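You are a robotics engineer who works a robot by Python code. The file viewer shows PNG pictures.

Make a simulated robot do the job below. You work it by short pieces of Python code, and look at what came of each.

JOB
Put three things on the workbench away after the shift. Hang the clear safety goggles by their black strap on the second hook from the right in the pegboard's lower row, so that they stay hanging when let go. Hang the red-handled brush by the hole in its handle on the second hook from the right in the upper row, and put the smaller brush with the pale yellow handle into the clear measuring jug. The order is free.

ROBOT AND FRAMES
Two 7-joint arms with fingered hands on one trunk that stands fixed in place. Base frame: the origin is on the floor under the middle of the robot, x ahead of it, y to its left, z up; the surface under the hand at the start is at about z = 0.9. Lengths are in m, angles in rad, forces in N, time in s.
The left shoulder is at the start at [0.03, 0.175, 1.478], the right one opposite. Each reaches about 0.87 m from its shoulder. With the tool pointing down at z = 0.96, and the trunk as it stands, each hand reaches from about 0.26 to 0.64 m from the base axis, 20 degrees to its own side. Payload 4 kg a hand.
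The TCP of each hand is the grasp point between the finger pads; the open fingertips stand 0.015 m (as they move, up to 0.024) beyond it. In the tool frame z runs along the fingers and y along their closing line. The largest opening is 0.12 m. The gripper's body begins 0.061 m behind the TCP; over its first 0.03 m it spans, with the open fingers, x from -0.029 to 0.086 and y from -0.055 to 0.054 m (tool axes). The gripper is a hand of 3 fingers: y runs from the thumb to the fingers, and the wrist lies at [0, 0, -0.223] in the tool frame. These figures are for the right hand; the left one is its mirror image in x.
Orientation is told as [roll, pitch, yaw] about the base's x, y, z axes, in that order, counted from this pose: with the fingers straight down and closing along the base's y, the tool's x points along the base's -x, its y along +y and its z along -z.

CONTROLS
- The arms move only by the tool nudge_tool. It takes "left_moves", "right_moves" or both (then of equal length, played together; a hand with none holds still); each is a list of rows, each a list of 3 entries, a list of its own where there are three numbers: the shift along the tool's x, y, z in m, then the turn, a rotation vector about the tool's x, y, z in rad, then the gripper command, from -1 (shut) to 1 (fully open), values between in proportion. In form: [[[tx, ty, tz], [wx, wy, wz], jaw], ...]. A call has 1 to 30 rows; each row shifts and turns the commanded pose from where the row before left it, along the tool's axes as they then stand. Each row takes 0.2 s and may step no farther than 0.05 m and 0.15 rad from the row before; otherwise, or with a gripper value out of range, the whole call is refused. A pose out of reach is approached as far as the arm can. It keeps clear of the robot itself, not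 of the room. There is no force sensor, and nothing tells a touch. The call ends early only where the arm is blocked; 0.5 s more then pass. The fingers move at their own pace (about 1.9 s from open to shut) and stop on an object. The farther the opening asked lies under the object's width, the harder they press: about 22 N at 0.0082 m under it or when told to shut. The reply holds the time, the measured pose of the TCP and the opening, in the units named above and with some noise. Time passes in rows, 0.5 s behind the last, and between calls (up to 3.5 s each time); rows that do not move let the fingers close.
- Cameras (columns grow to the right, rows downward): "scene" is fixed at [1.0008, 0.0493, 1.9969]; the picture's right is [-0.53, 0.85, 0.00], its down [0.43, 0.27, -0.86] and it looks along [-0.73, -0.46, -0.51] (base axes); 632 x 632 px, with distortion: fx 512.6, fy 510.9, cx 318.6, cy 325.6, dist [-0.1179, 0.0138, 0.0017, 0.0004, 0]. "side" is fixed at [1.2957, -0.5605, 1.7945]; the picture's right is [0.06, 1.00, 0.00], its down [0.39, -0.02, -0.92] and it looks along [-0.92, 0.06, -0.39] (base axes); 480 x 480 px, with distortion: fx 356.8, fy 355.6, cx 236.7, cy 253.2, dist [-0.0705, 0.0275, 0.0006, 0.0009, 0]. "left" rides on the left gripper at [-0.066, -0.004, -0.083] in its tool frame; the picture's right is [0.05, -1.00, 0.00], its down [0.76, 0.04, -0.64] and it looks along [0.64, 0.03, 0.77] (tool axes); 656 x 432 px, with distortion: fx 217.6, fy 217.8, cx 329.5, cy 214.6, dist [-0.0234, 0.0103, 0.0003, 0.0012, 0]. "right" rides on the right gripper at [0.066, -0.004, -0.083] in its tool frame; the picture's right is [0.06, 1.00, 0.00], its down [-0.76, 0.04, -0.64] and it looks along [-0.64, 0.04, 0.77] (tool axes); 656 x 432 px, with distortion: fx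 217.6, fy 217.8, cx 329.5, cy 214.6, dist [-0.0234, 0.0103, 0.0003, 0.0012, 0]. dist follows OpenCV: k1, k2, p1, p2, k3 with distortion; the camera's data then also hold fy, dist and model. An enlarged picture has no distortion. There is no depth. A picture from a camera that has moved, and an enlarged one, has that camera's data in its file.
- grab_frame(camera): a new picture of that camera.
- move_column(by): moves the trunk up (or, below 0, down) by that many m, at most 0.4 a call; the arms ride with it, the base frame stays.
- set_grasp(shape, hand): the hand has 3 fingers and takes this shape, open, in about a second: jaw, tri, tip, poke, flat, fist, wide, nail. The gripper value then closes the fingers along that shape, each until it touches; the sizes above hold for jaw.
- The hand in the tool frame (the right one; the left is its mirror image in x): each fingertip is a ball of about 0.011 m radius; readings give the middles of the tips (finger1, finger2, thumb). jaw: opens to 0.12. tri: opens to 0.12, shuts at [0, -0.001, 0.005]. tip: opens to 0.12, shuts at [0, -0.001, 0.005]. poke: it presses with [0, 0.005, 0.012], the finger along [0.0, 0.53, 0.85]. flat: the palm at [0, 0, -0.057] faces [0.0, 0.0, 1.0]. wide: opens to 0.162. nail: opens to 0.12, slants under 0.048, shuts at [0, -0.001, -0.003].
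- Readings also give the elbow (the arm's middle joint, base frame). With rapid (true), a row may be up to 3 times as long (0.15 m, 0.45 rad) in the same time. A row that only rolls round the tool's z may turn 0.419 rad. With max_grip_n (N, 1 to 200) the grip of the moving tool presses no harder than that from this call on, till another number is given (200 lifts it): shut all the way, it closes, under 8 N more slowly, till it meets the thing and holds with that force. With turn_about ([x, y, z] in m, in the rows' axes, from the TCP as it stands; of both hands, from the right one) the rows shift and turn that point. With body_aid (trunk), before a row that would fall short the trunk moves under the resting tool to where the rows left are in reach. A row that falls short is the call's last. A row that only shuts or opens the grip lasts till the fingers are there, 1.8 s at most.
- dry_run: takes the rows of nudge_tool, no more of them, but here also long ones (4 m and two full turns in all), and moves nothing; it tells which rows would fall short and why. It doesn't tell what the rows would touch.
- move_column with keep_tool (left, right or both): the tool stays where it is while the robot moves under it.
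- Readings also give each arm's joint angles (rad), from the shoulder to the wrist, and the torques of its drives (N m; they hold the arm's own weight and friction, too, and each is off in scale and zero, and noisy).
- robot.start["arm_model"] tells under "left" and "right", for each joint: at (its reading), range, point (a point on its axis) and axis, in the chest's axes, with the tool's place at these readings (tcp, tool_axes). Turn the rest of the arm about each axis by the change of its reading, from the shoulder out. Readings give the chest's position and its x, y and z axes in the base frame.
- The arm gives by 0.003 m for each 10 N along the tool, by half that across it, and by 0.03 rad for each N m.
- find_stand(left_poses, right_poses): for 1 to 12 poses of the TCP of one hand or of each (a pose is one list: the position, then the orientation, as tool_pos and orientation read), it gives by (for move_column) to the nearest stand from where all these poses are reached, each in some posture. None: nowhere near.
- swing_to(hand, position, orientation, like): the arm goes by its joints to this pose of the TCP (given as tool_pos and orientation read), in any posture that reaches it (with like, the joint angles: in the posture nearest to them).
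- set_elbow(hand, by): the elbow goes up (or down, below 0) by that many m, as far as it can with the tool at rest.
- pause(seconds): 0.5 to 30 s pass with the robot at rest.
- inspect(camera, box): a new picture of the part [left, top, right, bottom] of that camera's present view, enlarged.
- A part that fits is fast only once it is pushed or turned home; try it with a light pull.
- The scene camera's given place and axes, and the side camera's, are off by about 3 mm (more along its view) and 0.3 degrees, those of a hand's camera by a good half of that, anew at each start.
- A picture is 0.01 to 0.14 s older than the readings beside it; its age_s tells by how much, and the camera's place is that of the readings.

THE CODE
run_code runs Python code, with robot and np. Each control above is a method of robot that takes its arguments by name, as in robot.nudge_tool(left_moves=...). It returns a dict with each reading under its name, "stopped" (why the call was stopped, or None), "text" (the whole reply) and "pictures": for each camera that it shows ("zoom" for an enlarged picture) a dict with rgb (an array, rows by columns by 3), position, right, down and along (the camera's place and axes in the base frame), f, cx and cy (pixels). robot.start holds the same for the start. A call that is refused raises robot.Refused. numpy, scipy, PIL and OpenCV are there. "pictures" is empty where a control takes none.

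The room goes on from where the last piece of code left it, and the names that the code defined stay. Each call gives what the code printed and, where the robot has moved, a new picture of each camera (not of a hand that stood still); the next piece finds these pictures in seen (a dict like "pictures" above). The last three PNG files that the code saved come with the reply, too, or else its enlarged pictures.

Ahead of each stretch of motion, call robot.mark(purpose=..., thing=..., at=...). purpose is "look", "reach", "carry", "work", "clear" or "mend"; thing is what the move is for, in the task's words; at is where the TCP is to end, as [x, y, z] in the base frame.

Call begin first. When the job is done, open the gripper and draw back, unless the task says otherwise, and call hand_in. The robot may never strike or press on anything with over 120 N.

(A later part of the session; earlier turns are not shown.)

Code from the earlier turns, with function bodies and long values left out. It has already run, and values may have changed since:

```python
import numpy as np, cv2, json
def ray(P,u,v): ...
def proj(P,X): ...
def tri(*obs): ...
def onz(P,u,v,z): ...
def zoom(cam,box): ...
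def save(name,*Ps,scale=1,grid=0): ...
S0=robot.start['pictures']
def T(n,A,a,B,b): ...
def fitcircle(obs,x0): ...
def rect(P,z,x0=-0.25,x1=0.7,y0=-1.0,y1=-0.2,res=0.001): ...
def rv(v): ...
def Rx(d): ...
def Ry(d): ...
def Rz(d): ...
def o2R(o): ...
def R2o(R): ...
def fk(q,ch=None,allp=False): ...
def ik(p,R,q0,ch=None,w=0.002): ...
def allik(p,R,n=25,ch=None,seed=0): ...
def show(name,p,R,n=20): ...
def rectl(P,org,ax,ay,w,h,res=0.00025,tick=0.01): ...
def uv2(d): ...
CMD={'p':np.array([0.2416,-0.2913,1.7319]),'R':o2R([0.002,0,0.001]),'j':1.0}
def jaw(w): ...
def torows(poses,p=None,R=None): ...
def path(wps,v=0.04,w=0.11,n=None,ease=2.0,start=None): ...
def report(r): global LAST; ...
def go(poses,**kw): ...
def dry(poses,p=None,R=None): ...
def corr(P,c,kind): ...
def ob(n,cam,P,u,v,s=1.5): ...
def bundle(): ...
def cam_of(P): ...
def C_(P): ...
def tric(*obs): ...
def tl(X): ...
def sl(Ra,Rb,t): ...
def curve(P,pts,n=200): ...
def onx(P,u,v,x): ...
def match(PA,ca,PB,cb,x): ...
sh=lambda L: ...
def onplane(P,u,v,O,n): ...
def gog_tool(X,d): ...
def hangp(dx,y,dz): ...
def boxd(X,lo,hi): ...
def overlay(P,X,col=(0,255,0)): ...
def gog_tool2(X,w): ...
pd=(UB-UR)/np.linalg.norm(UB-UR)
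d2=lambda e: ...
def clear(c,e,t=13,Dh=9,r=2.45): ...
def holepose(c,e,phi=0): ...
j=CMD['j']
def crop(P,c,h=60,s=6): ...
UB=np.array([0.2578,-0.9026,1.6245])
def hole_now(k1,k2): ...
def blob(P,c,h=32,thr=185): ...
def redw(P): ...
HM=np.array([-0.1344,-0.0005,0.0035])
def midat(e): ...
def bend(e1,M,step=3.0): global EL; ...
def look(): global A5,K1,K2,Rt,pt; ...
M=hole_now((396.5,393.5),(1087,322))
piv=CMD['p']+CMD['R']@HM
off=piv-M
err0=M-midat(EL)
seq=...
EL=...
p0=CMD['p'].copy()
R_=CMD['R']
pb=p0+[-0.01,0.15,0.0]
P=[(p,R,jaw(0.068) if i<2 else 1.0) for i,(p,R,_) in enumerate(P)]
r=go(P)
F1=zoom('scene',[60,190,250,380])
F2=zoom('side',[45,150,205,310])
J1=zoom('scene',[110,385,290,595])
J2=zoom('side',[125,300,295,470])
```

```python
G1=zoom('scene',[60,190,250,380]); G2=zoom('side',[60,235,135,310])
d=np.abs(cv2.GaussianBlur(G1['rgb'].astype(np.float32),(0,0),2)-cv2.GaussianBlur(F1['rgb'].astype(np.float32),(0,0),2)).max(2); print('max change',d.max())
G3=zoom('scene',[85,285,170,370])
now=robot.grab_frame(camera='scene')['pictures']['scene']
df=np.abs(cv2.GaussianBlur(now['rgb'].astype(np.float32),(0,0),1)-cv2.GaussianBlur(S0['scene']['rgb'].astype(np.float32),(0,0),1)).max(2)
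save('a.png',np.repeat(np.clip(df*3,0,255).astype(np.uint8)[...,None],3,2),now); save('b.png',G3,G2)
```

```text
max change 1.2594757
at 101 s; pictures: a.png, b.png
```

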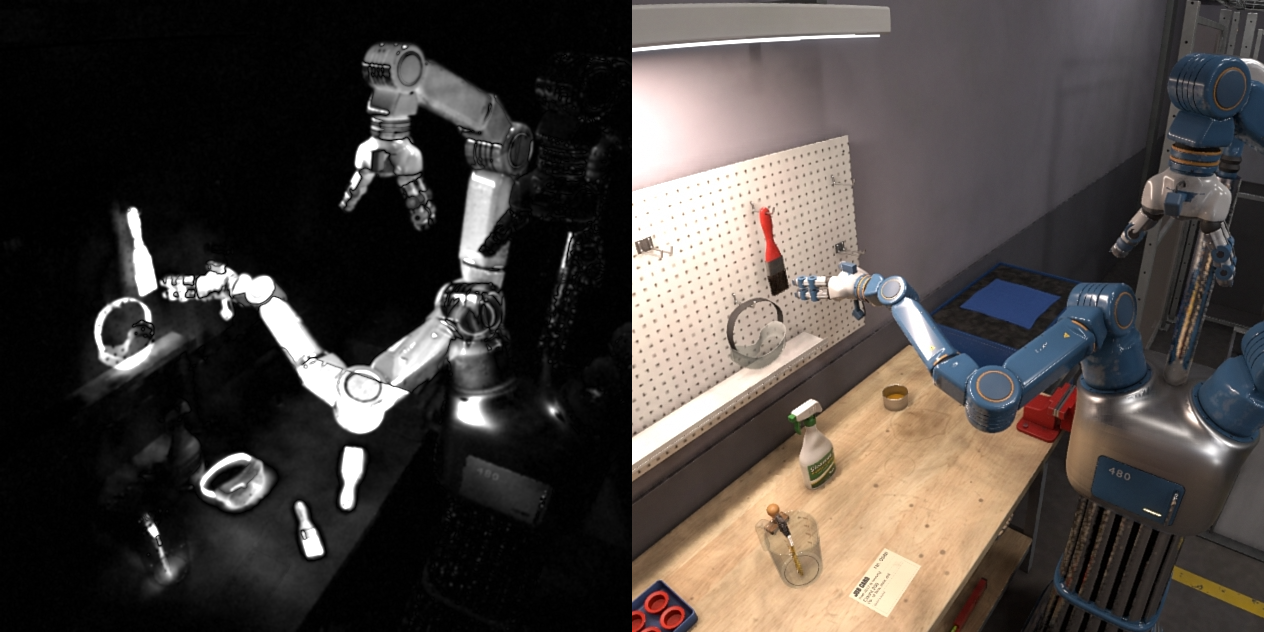

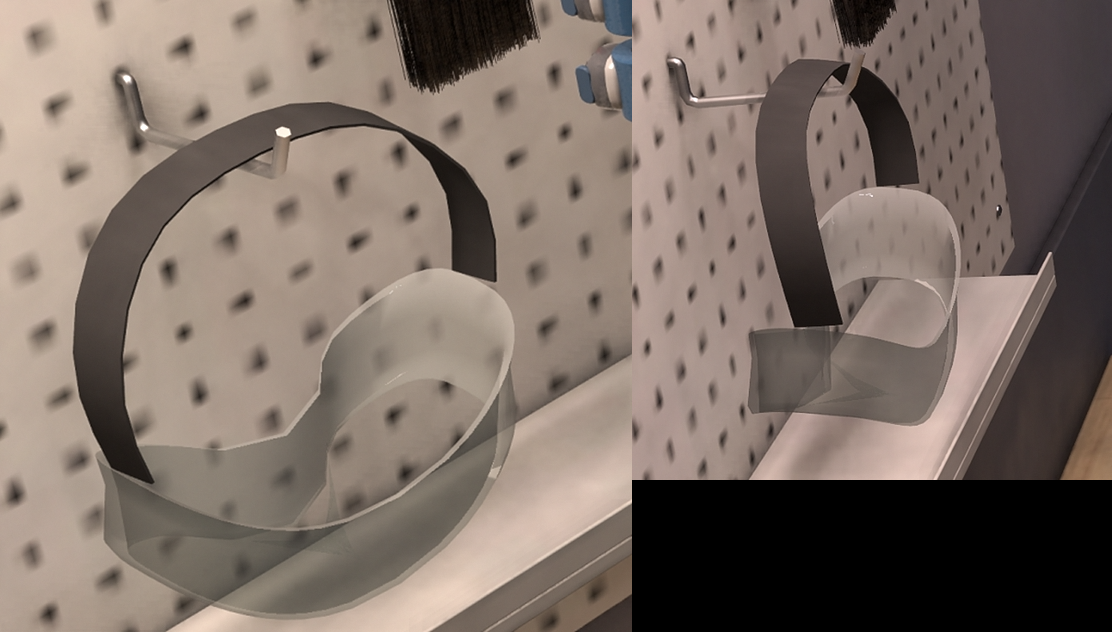

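Request:
hand_in()

```text
Handed in.
```

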